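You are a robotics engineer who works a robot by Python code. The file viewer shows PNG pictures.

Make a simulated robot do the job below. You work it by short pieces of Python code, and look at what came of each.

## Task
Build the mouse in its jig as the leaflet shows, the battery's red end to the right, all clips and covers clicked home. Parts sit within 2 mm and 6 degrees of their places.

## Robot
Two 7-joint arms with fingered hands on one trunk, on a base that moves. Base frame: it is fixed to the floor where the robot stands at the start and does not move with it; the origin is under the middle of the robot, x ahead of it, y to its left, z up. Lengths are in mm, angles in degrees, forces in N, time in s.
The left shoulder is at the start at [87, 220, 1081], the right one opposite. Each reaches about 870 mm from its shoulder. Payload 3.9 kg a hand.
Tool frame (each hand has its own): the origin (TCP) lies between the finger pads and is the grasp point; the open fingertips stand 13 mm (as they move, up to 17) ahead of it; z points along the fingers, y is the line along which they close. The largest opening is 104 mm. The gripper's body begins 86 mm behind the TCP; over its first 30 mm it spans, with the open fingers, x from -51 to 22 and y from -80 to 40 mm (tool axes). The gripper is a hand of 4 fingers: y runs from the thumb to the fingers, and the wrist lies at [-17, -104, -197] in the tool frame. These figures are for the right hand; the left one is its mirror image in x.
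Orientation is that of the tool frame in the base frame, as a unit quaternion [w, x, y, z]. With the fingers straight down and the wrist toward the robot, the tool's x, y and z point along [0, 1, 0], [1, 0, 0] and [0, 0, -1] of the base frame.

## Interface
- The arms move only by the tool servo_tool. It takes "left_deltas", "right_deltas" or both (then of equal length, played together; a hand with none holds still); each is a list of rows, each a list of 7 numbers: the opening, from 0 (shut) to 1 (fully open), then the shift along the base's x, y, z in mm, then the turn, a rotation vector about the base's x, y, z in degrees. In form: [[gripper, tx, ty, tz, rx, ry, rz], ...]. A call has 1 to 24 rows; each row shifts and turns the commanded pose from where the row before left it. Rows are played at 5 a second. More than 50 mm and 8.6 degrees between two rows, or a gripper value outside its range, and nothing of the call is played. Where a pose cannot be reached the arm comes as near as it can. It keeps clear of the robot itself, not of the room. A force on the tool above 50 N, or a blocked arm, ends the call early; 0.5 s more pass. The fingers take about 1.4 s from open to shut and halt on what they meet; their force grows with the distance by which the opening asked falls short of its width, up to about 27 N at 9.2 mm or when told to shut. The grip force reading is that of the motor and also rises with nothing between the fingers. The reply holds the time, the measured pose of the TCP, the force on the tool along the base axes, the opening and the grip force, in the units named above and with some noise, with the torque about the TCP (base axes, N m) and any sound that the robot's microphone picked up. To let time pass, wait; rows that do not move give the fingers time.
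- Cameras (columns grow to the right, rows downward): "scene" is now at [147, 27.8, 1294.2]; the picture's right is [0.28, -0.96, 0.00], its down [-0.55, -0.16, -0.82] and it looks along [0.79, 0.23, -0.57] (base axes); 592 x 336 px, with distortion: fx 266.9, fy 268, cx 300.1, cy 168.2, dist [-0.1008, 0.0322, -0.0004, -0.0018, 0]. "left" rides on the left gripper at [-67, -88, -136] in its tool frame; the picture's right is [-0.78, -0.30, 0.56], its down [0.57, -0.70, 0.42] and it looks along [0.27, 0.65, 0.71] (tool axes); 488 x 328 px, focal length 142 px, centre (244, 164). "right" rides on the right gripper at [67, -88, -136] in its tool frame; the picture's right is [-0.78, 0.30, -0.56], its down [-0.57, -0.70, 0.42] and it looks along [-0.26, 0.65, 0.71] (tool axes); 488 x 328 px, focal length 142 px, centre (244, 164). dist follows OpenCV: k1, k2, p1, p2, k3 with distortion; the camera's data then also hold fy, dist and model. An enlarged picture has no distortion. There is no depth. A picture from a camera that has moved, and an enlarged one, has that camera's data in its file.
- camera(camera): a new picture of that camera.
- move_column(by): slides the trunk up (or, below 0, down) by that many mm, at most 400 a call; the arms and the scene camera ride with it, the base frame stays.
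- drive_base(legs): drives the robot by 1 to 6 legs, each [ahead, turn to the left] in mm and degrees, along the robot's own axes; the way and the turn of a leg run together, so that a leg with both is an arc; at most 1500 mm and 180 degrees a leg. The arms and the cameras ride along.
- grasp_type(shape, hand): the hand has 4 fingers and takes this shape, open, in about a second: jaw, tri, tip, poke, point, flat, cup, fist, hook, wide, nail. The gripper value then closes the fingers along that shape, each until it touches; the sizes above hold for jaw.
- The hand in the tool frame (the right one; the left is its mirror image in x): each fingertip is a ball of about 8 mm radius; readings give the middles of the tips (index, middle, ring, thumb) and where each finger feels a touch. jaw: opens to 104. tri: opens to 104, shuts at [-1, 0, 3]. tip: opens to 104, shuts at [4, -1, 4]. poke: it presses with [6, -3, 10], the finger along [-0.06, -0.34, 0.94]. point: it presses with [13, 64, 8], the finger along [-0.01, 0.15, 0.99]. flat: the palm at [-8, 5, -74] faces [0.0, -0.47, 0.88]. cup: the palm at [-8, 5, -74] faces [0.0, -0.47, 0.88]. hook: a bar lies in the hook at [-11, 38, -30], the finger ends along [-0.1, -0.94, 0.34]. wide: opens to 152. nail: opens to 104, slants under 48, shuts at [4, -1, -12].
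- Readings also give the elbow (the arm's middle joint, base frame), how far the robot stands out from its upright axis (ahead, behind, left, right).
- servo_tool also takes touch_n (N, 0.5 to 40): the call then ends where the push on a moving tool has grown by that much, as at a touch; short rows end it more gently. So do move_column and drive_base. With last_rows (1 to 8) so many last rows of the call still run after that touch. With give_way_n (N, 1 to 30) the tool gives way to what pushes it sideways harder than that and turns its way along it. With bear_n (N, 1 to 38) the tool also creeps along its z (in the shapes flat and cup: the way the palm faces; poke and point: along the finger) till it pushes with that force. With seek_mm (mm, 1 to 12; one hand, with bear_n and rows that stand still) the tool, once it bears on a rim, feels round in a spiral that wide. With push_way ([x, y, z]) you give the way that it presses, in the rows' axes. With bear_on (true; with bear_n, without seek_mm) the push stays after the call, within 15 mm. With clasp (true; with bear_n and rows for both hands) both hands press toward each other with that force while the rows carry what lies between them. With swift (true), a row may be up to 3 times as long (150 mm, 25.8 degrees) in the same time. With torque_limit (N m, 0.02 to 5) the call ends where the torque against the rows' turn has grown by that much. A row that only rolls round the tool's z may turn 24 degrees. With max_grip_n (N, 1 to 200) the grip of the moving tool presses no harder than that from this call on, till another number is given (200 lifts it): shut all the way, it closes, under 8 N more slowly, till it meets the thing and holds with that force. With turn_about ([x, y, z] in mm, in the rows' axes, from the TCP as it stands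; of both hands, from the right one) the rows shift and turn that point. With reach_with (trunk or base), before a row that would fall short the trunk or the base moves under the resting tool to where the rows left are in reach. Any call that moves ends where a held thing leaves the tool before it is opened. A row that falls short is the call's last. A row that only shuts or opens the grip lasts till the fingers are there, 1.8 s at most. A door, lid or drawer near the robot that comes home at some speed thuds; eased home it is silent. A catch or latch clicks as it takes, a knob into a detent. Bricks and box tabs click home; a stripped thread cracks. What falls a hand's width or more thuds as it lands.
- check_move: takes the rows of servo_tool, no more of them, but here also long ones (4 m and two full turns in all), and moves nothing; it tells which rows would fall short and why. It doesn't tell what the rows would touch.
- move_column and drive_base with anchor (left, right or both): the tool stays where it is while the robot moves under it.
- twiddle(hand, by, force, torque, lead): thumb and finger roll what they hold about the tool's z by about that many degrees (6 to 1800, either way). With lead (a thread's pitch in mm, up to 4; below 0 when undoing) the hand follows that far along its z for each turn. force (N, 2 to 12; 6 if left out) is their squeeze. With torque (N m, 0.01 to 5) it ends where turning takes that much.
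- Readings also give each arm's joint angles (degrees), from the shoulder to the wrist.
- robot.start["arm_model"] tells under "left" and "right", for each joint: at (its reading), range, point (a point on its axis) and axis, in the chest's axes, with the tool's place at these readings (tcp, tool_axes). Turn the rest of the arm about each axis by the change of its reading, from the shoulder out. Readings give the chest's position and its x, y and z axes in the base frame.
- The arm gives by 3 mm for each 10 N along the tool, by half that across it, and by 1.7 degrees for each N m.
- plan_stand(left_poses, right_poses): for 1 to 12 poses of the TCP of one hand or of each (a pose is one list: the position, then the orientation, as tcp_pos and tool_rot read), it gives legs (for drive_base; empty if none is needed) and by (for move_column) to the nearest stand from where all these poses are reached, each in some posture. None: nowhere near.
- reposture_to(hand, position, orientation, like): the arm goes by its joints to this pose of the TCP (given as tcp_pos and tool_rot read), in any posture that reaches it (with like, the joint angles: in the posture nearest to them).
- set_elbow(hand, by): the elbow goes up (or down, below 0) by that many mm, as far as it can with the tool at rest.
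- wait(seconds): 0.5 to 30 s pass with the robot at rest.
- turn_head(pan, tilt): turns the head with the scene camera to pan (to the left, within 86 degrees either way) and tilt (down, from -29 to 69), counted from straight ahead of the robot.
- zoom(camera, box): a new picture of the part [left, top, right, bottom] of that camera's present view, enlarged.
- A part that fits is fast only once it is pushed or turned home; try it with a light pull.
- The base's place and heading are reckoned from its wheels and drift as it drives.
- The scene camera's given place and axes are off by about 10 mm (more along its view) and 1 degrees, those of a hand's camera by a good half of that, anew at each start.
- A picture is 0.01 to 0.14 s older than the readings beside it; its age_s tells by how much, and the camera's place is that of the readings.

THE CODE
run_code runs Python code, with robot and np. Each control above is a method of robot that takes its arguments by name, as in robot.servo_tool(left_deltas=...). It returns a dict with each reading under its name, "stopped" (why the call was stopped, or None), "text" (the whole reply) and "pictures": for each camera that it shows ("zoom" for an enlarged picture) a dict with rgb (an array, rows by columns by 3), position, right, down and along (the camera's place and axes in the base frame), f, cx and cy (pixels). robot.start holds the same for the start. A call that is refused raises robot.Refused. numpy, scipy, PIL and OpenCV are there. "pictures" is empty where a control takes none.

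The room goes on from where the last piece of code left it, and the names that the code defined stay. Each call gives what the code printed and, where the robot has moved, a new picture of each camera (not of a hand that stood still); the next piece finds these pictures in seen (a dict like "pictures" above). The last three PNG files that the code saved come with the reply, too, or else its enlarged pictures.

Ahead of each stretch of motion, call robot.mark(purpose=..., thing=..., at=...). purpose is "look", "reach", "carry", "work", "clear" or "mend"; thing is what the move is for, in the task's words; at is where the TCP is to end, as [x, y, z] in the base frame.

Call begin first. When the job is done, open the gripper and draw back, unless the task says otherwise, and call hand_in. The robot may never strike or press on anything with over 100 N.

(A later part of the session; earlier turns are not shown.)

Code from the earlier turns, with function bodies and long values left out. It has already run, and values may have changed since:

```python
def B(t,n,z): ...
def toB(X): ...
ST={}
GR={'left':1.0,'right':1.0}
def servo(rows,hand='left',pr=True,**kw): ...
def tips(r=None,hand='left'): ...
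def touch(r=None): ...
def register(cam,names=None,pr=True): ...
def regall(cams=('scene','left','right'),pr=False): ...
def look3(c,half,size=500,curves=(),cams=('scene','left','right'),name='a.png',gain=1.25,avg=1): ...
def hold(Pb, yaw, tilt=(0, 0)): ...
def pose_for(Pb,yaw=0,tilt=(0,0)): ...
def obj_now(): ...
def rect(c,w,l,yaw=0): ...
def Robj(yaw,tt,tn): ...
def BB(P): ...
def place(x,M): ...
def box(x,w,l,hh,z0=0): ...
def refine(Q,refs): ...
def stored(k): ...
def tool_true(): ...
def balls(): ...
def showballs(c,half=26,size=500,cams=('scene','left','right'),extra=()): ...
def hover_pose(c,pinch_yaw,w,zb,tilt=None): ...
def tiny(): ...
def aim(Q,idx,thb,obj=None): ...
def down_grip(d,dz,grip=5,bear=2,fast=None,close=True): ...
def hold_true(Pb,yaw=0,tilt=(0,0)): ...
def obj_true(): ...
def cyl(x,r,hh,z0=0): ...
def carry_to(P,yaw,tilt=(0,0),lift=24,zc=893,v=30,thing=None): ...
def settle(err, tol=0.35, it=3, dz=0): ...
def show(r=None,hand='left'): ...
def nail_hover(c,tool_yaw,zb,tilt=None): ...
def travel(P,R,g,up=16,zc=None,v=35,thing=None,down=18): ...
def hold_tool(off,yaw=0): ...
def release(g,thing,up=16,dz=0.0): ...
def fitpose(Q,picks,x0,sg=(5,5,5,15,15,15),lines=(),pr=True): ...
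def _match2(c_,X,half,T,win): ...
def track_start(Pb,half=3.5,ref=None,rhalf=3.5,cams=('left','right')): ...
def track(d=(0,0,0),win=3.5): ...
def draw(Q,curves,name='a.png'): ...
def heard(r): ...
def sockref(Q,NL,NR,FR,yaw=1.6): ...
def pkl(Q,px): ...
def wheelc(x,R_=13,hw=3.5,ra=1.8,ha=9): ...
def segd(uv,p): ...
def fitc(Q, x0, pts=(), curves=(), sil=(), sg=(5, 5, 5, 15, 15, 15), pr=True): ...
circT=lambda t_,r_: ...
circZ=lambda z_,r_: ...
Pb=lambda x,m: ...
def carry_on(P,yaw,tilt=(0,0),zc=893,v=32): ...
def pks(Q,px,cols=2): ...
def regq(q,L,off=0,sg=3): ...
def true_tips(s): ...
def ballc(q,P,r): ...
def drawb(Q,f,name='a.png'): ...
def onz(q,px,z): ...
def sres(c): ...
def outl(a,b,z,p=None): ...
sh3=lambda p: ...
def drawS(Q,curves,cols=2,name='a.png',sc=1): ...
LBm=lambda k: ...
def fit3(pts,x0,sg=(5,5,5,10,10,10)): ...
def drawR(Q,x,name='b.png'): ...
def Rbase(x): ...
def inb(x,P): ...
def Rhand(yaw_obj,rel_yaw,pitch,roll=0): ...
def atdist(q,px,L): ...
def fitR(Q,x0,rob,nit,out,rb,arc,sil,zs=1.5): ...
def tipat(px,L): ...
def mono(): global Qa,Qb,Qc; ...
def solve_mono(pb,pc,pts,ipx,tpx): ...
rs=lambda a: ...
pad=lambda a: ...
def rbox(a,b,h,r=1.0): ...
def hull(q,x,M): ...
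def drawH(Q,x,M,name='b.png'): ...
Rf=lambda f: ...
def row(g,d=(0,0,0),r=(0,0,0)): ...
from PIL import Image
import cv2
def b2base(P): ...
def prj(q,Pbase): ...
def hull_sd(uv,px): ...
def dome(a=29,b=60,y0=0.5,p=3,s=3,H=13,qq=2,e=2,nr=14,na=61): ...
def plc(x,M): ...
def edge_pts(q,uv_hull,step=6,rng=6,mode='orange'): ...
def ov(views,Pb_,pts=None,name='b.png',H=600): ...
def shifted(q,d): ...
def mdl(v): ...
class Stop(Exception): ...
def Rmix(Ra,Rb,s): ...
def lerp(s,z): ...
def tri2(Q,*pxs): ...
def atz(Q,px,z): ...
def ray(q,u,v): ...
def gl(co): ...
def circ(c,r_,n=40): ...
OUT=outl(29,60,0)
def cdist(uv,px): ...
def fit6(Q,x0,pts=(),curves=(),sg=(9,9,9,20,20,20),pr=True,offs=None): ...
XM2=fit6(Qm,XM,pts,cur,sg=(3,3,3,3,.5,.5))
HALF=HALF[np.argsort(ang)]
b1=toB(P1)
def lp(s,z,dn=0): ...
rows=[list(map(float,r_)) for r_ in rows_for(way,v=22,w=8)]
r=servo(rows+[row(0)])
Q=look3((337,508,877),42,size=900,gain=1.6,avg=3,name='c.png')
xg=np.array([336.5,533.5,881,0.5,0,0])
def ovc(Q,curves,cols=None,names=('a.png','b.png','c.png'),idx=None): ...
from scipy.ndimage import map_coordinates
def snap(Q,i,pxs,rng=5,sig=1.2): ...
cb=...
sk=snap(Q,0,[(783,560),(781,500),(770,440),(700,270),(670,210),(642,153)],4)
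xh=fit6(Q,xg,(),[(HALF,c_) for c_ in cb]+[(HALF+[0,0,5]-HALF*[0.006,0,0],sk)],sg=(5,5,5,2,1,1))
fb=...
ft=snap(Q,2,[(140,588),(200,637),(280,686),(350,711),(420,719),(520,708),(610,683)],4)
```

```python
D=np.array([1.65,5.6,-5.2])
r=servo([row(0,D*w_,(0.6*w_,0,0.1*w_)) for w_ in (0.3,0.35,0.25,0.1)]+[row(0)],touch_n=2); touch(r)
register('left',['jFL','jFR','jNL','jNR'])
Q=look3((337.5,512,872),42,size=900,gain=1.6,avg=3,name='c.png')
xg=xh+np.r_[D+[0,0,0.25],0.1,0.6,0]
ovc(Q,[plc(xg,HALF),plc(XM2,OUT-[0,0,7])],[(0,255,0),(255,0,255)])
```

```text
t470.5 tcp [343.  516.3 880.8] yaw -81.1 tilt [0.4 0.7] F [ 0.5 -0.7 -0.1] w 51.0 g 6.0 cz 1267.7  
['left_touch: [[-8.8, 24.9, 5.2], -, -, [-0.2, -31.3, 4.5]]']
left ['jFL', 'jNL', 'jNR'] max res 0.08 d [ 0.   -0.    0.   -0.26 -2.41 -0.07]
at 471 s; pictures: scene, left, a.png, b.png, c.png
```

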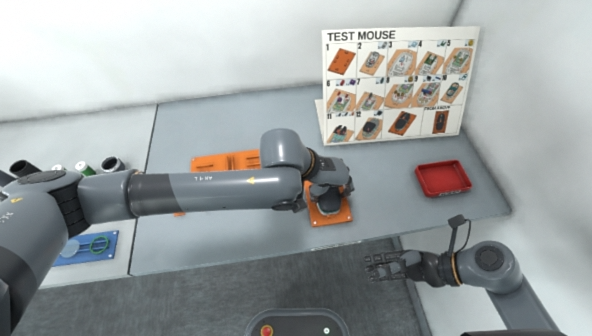

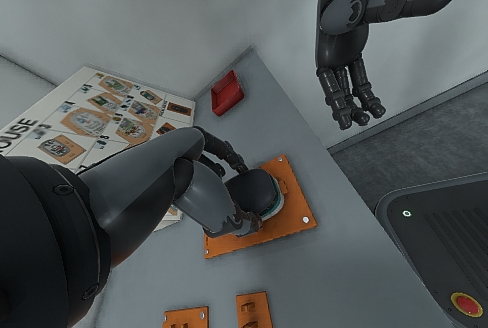

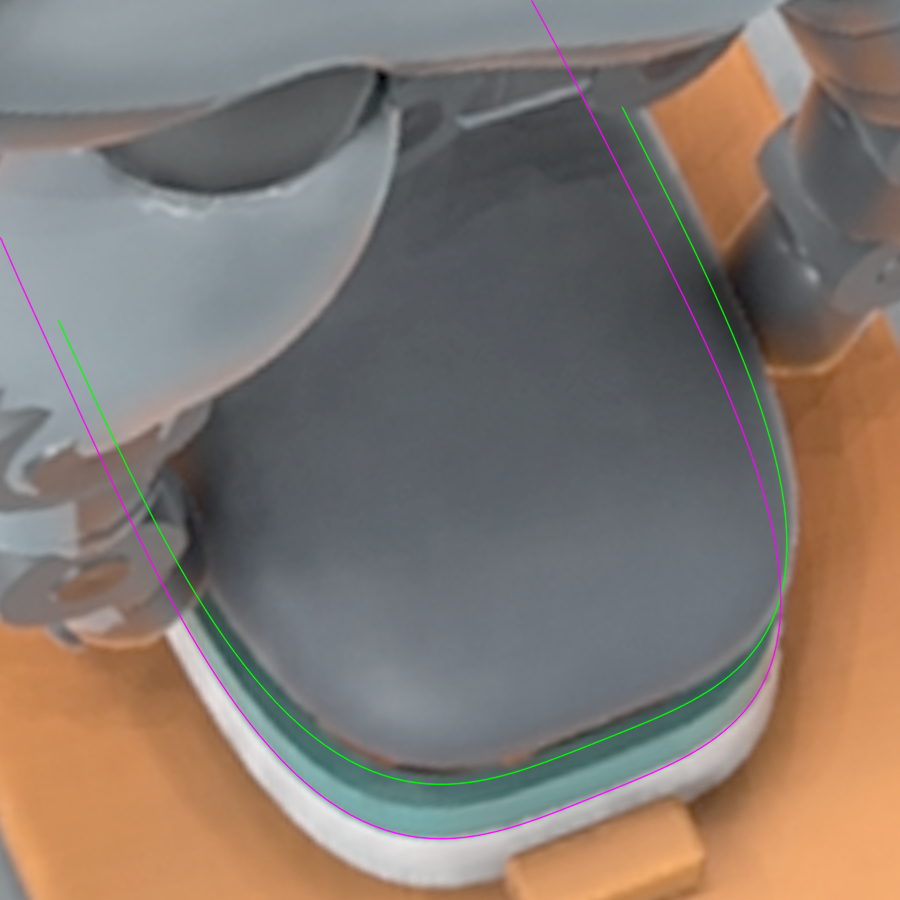

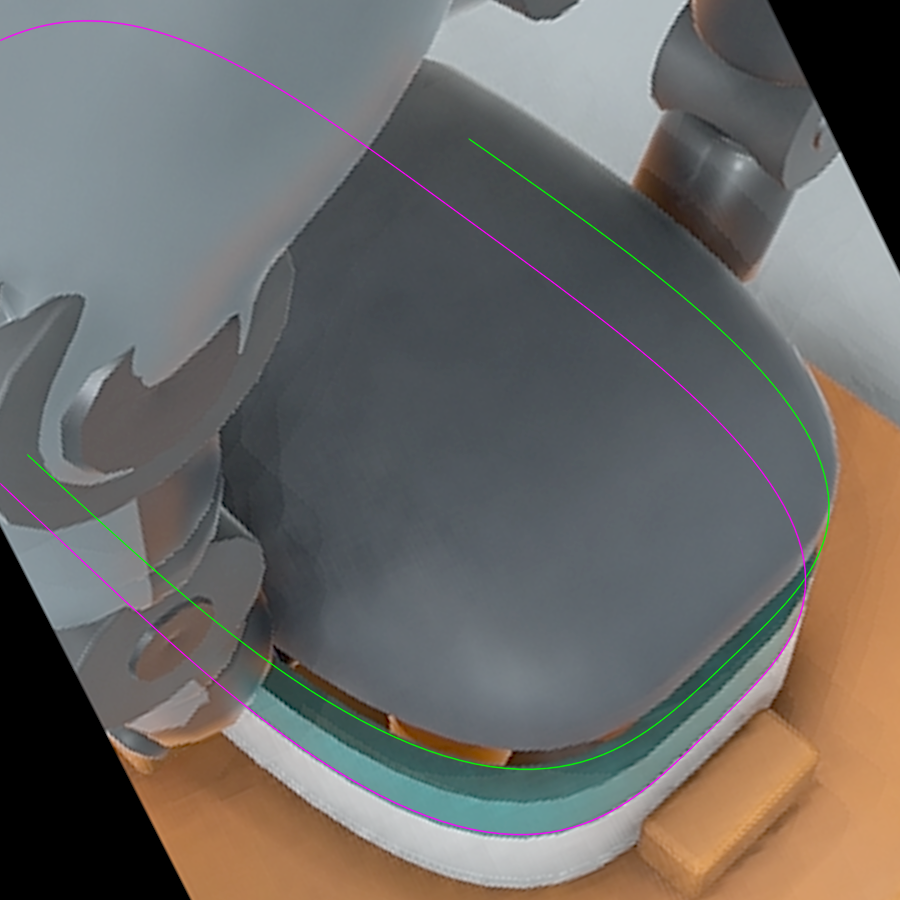

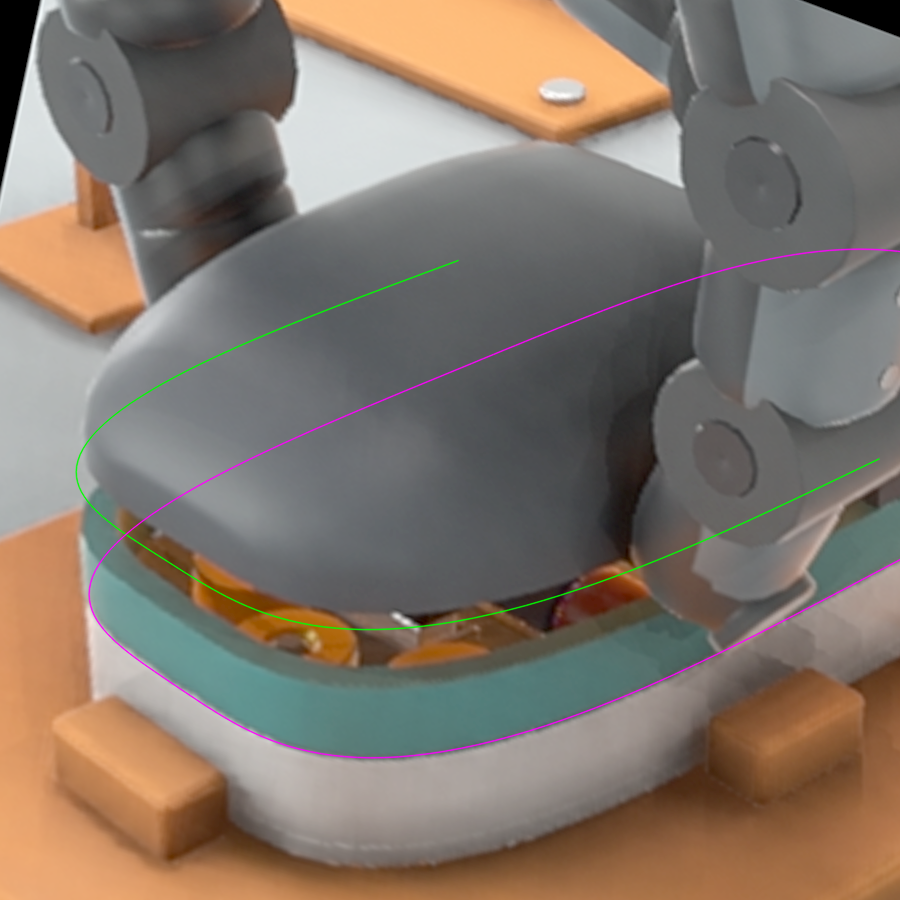

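```python
Image.fromarray(np.hstack([Q[0]['rgb'][450:],Q[1]['rgb'][450:]])).save('a.png')
cb=[snap(Q,0,[(212,592),(250,650),(290,697),(335,735),(390,762),(440,769),(480,766),(560,741),(640,710),(700,683),(750,648)],5),
snap(Q,1,[(285,652),(330,680),(390,712),(450,736),(520,751),(570,746),(620,727),(680,684),(750,621),(805,563)],5),
snap(Q,2,[(88,463),(103,487),(150,522),(200,553),(270,590),(330,609),(410,614),(480,604),(550,586),(615,563)],5)]
sk=snap(Q,0,[(796,530),(793,470),(778,400),(712,235),(682,175),(652,115)],5)
xh=fit6(Q,xg,(),[(HALF,c_) for c_ in cb]+[(HALF+[0,0,5]-HALF*[0.006,0,0],sk)],sg=(5,5,5,2,1,1))
fb=[snap(Q,0,[(200,650),(240,712),(290,770),(350,815),(430,838),(500,829),(580,798),(660,764),(720,735),(762,690)],4),
snap(Q,1,[(260,718),(330,768),(400,806),(480,832),(550,832),(620,805),(680,757),(740,697),(790,640)],4),
snap(Q,2,[(100,628),(160,677),(240,728),(300,750),(370,758),(470,748),(570,718),(670,677),(850,590)],4)]
ft=snap(Q,2,[(92,553),(160,608),(240,655),(300,678),(370,686),(470,674),(570,643),(650,615)],4)
xm=fit6(Q,XM2,(),[(OUT-[0,0,7],c_) for c_ in fb]+[(OUT,ft)],sg=(2,2,2,1,.3,.3))
for nm,m in (('pegL',(-14,-5,0)),('pegR',(14,-5,0)),('rear',(0,-60,0)),('mid',(0,-28,0))):
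    print(nm,np.round(toB(plc(xh,np.array([m],float))[0])-toB(plc(xm,np.array([m],float))[0]),2),np.round(toB(plc(xh,np.array([m],float))[0])-toB(plc(XM2,np.array([m],float))[0]),2))
draw(Q,[plc(xh,HALF)],name='b.png')
```

```text
x [338.35 539.21 874.62   0.75  -0.65  -0.34] rms 0.198 sd [0.2  0.12 0.53 0.38 0.58 0.47]
x [337.66 538.98 867.56   0.38   0.04  -0.57] rms 0.15600000000000003 sd [0.24 0.09 0.22 0.42 0.22 0.29]
pegL [0.72 0.13 7.18] [0.78 0.29 6.9 ]
pegR [0.72 0.31 7.06] [0.78 0.29 6.86]
rear [1.07 0.23 7.78] [0.77 0.3  7.73]
mid [0.86 0.23 7.4 ] [0.78 0.29 7.24]
at 471 s; pictures: a.png
```

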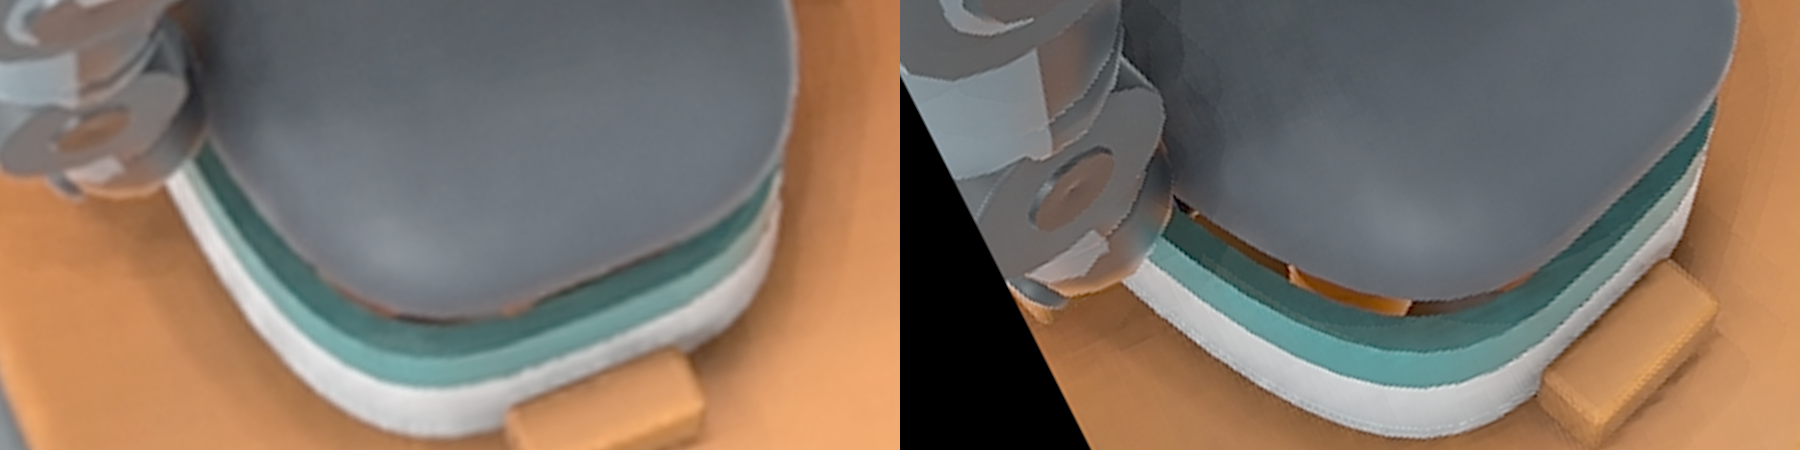

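```python
rows=[row(0,(-0.5,-0.2,-1.0),(0.2,0,0)),row(0,(-0.25,-0.1,-1.0),(0.2,0,0))]+[row(0,(0,0,-1.0))]*7+[row(0)]
r=servo(rows,touch_n=4); heard(r); touch(r); print(r['stopped'])
register('left',['jFL','jFR','jNL','jNR'])
Q=look3((337.5,514,870),44,size=640,gain=1.6,avg=2,name='a.png')
```

```text
t472.9 tcp [341.7 516.3 871.9] yaw -81.4 tilt [0.6 1.2] F [ 1.7 -0.9  2.5] w 50.9 g 5.7 cz 1267.8  ['heard: snap']
HEARD: ['heard: snap']
['left_touch: [[-8.7, 25.9, 4.8], -, -, [0.2, -29.7, 3.8]]']
None
left ['jFL', 'jNL', 'jNR'] max res 0.07 d [-0.01 -0.01 -0.06 -0.58 -0.91 -0.44]
at 473 s; pictures: scene, left, a.png
```

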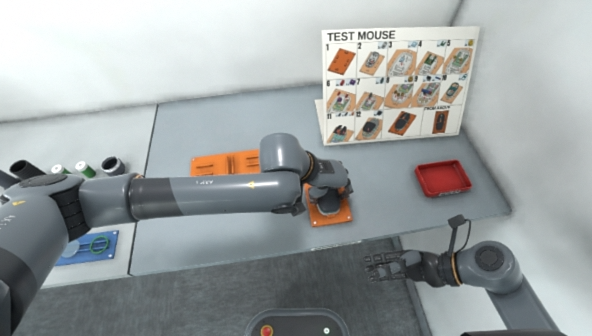

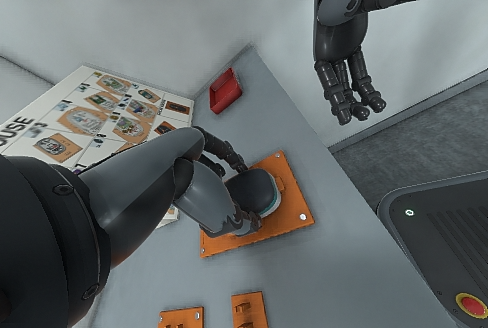

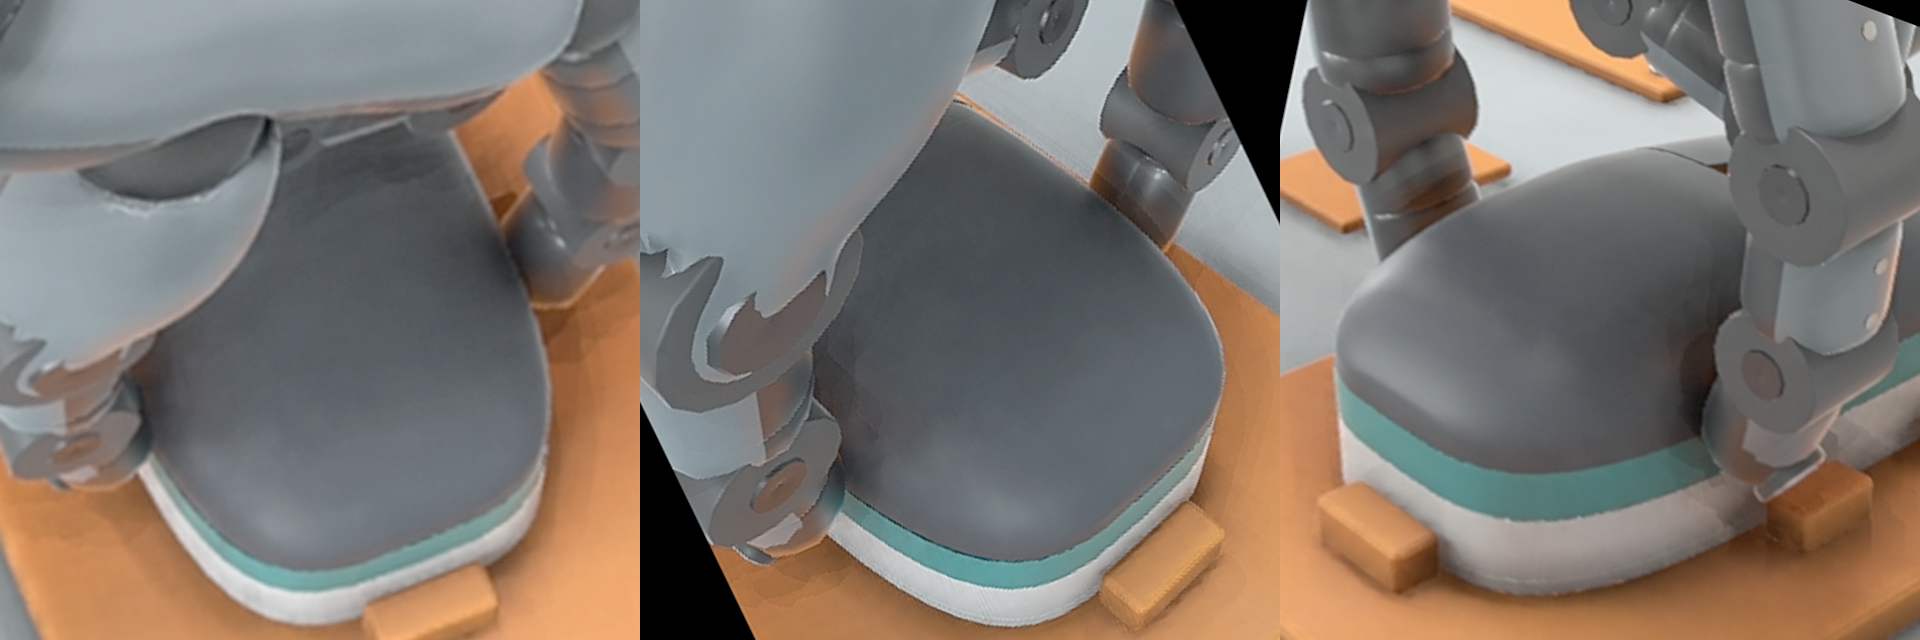

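```python
p0,R0_=ST['left']; b0=toB(p0)
robot.mark(purpose='clear',thing='palm cover',at=[float(a) for a in B(b0[0]-130,b0[1]-25,b0[2]+95)])
rows=[row(0.62,(0,0,0.8)),row(0.72,(0,0,0.7)),row(0.78,(0,0,6)),row(0.85,(0,0,15)),row(0.92,(-4,-1,22)),row(1,(-16,-3,21)),row(1,(-28,-5,14)),row(1,(-32,-6,8)),row(1,(-28,-6,5)),row(1,(-16,-3,2)),row(1,(-6,-1,0.5))]
r=servo(rows); GR['left']=1.0; heard(r); touch(r)
regall(('scene','right'),pr=True); register('left',['jFL','jFR','jNL','jNR'])
Q=look3((337.6,539,868),72,size=900,gain=1.5,avg=3,name='c.png')
ovc(Q,[])
```

```text
t476.5 tcp [211.7 492.3 967.9] yaw -81.3 tilt [0.6 1.2] F [ 0.7 -0.2  0.8] w 97.5 g 0.1 cz 1268.2  
HEARD: []
[]
scene ['jNL', 'jNR'] max res 0.07 d [ 0.   -0.   -0.01 -0.07 -0.04 -0.19]
right ['jNL', 'jNR', 'jFR'] max res 0.03 d [-0.02 -0.01  0.    0.03 -0.02 -0.12]
left ['jNL', 'jNR'] max res 0.03 d [-0.02  0.04  0.01  1.16  0.21  0.54]
at 482 s; pictures: scene, left, a.png, b.png, c.png
```

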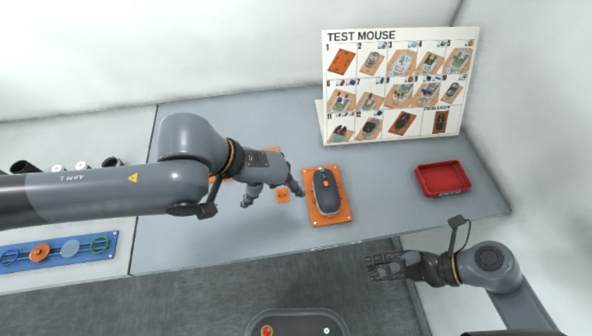

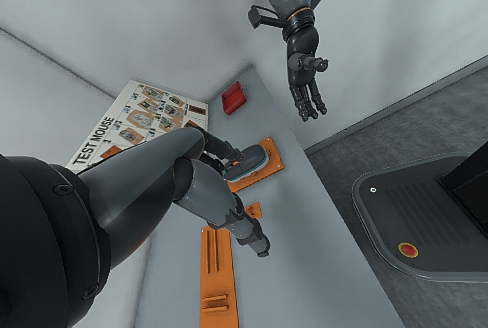

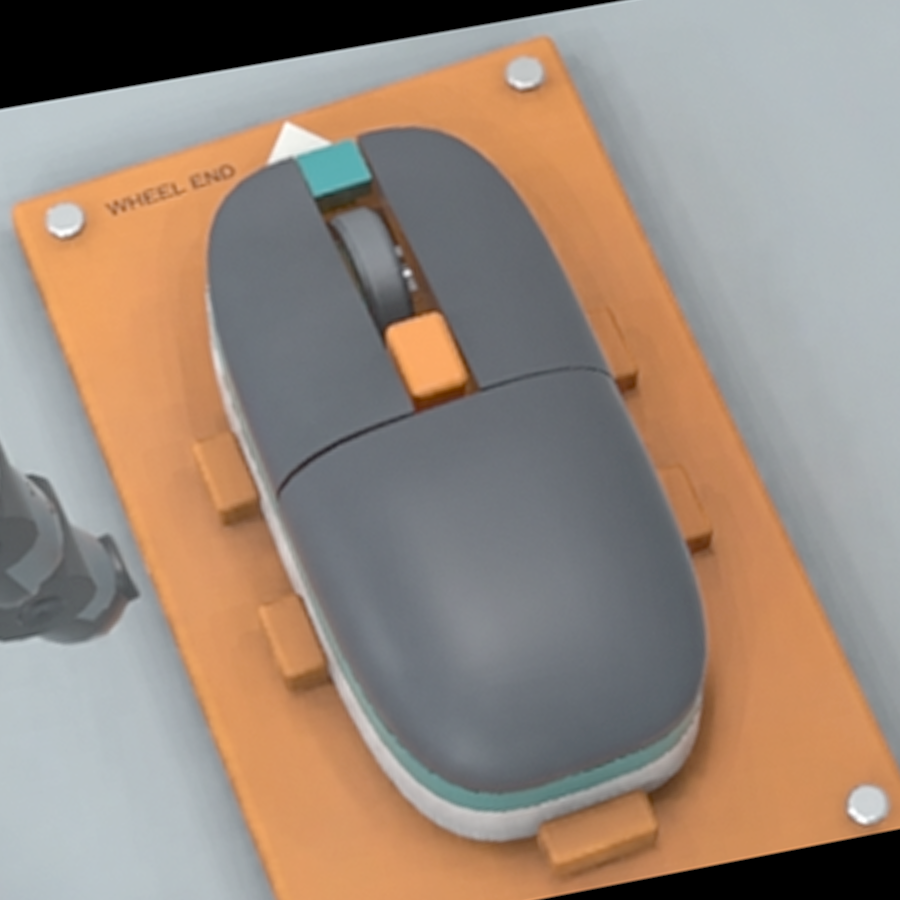

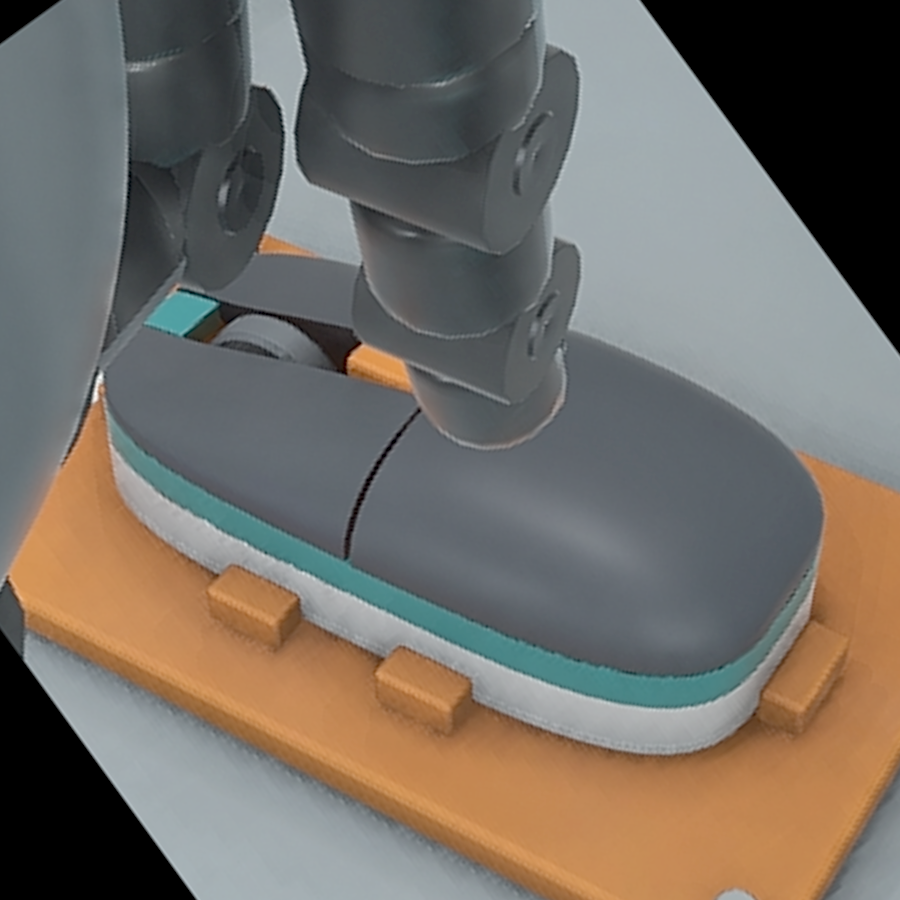

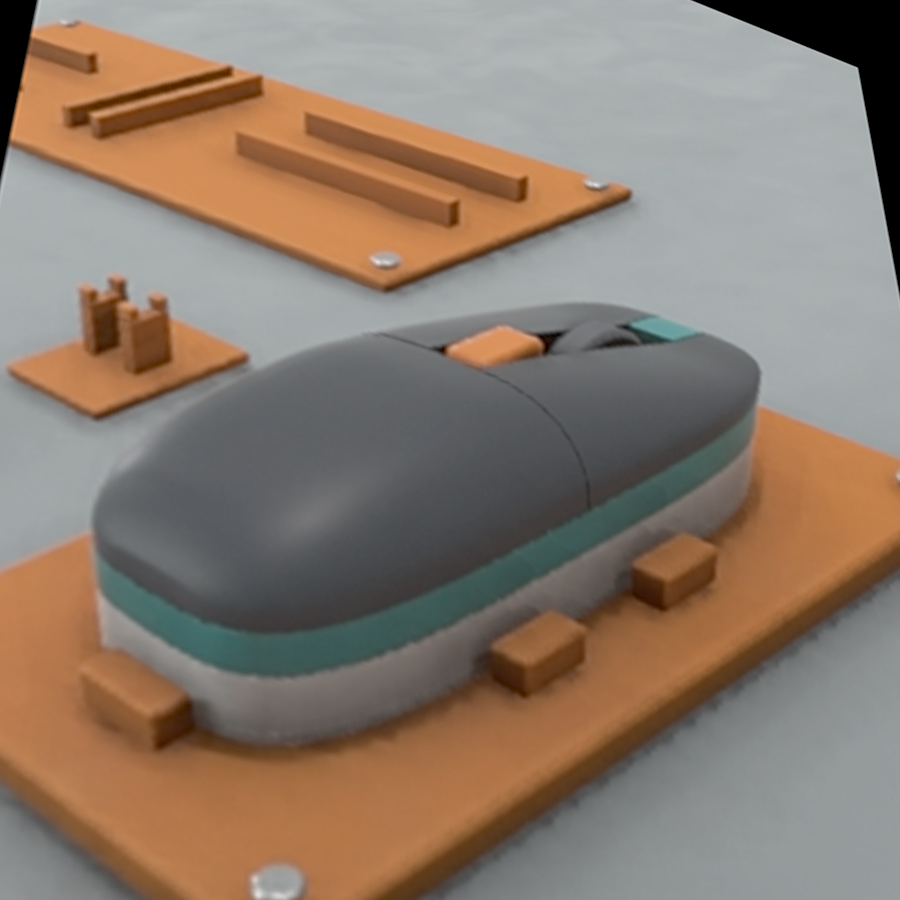

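```python
z=robot.zoom(camera='scene',box=[318,25,484,148]); Image.fromarray(z['pictures']['zoom']['rgb']).resize((1184,670),Image.LANCZOS).save('a.png')
z=robot.zoom(camera='scene',box=[385,100,465,145]); Image.fromarray(z['pictures']['zoom']['rgb']).save('b.png')
z=robot.camera(camera='right'); Image.fromarray(z['pictures']['right']['rgb']).resize((976,656),Image.LANCZOS).save('c.png')
```

```text
at 482 s; pictures: a.png, b.png, c.png
```

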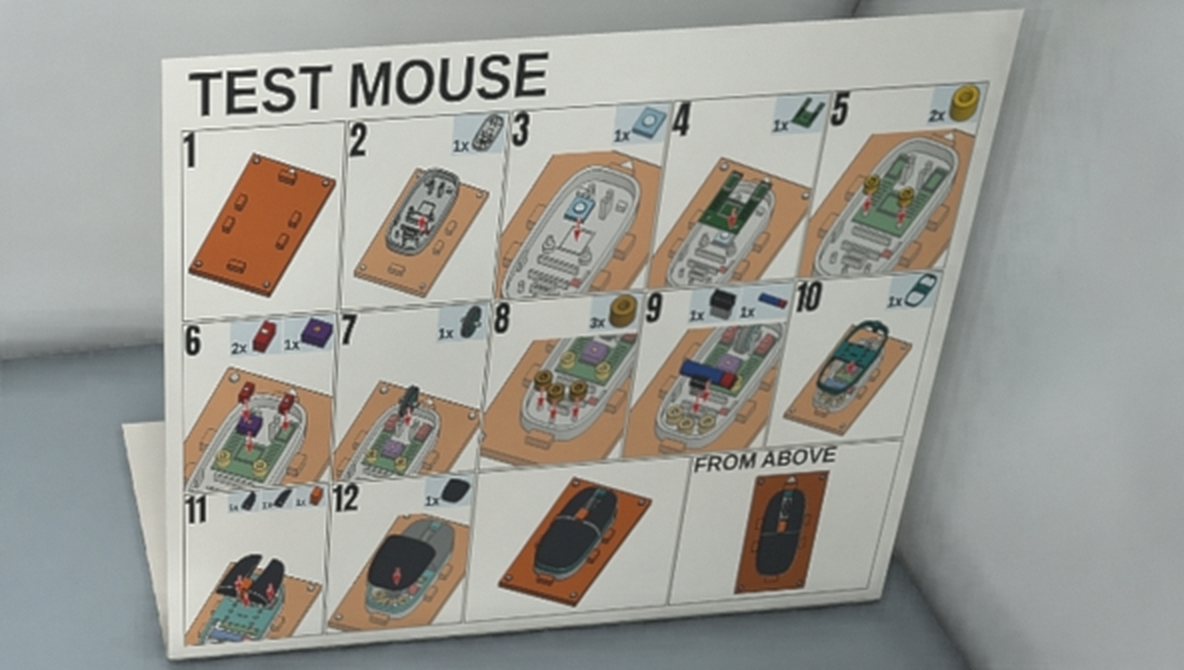

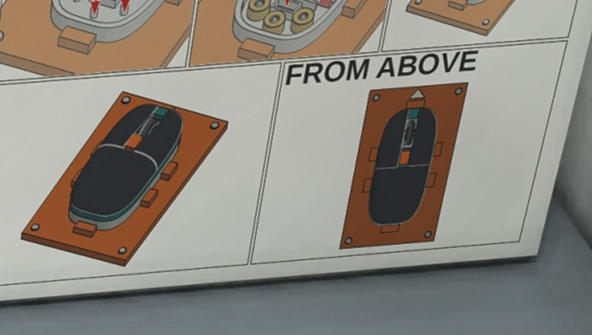

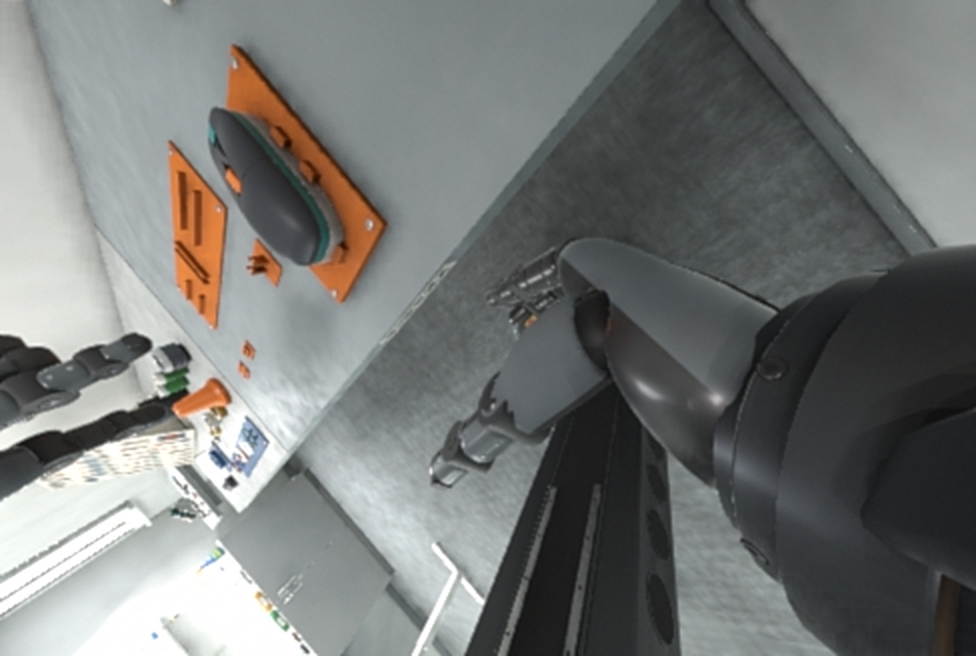

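Request:
hand_in()

```text
Handed in.
```

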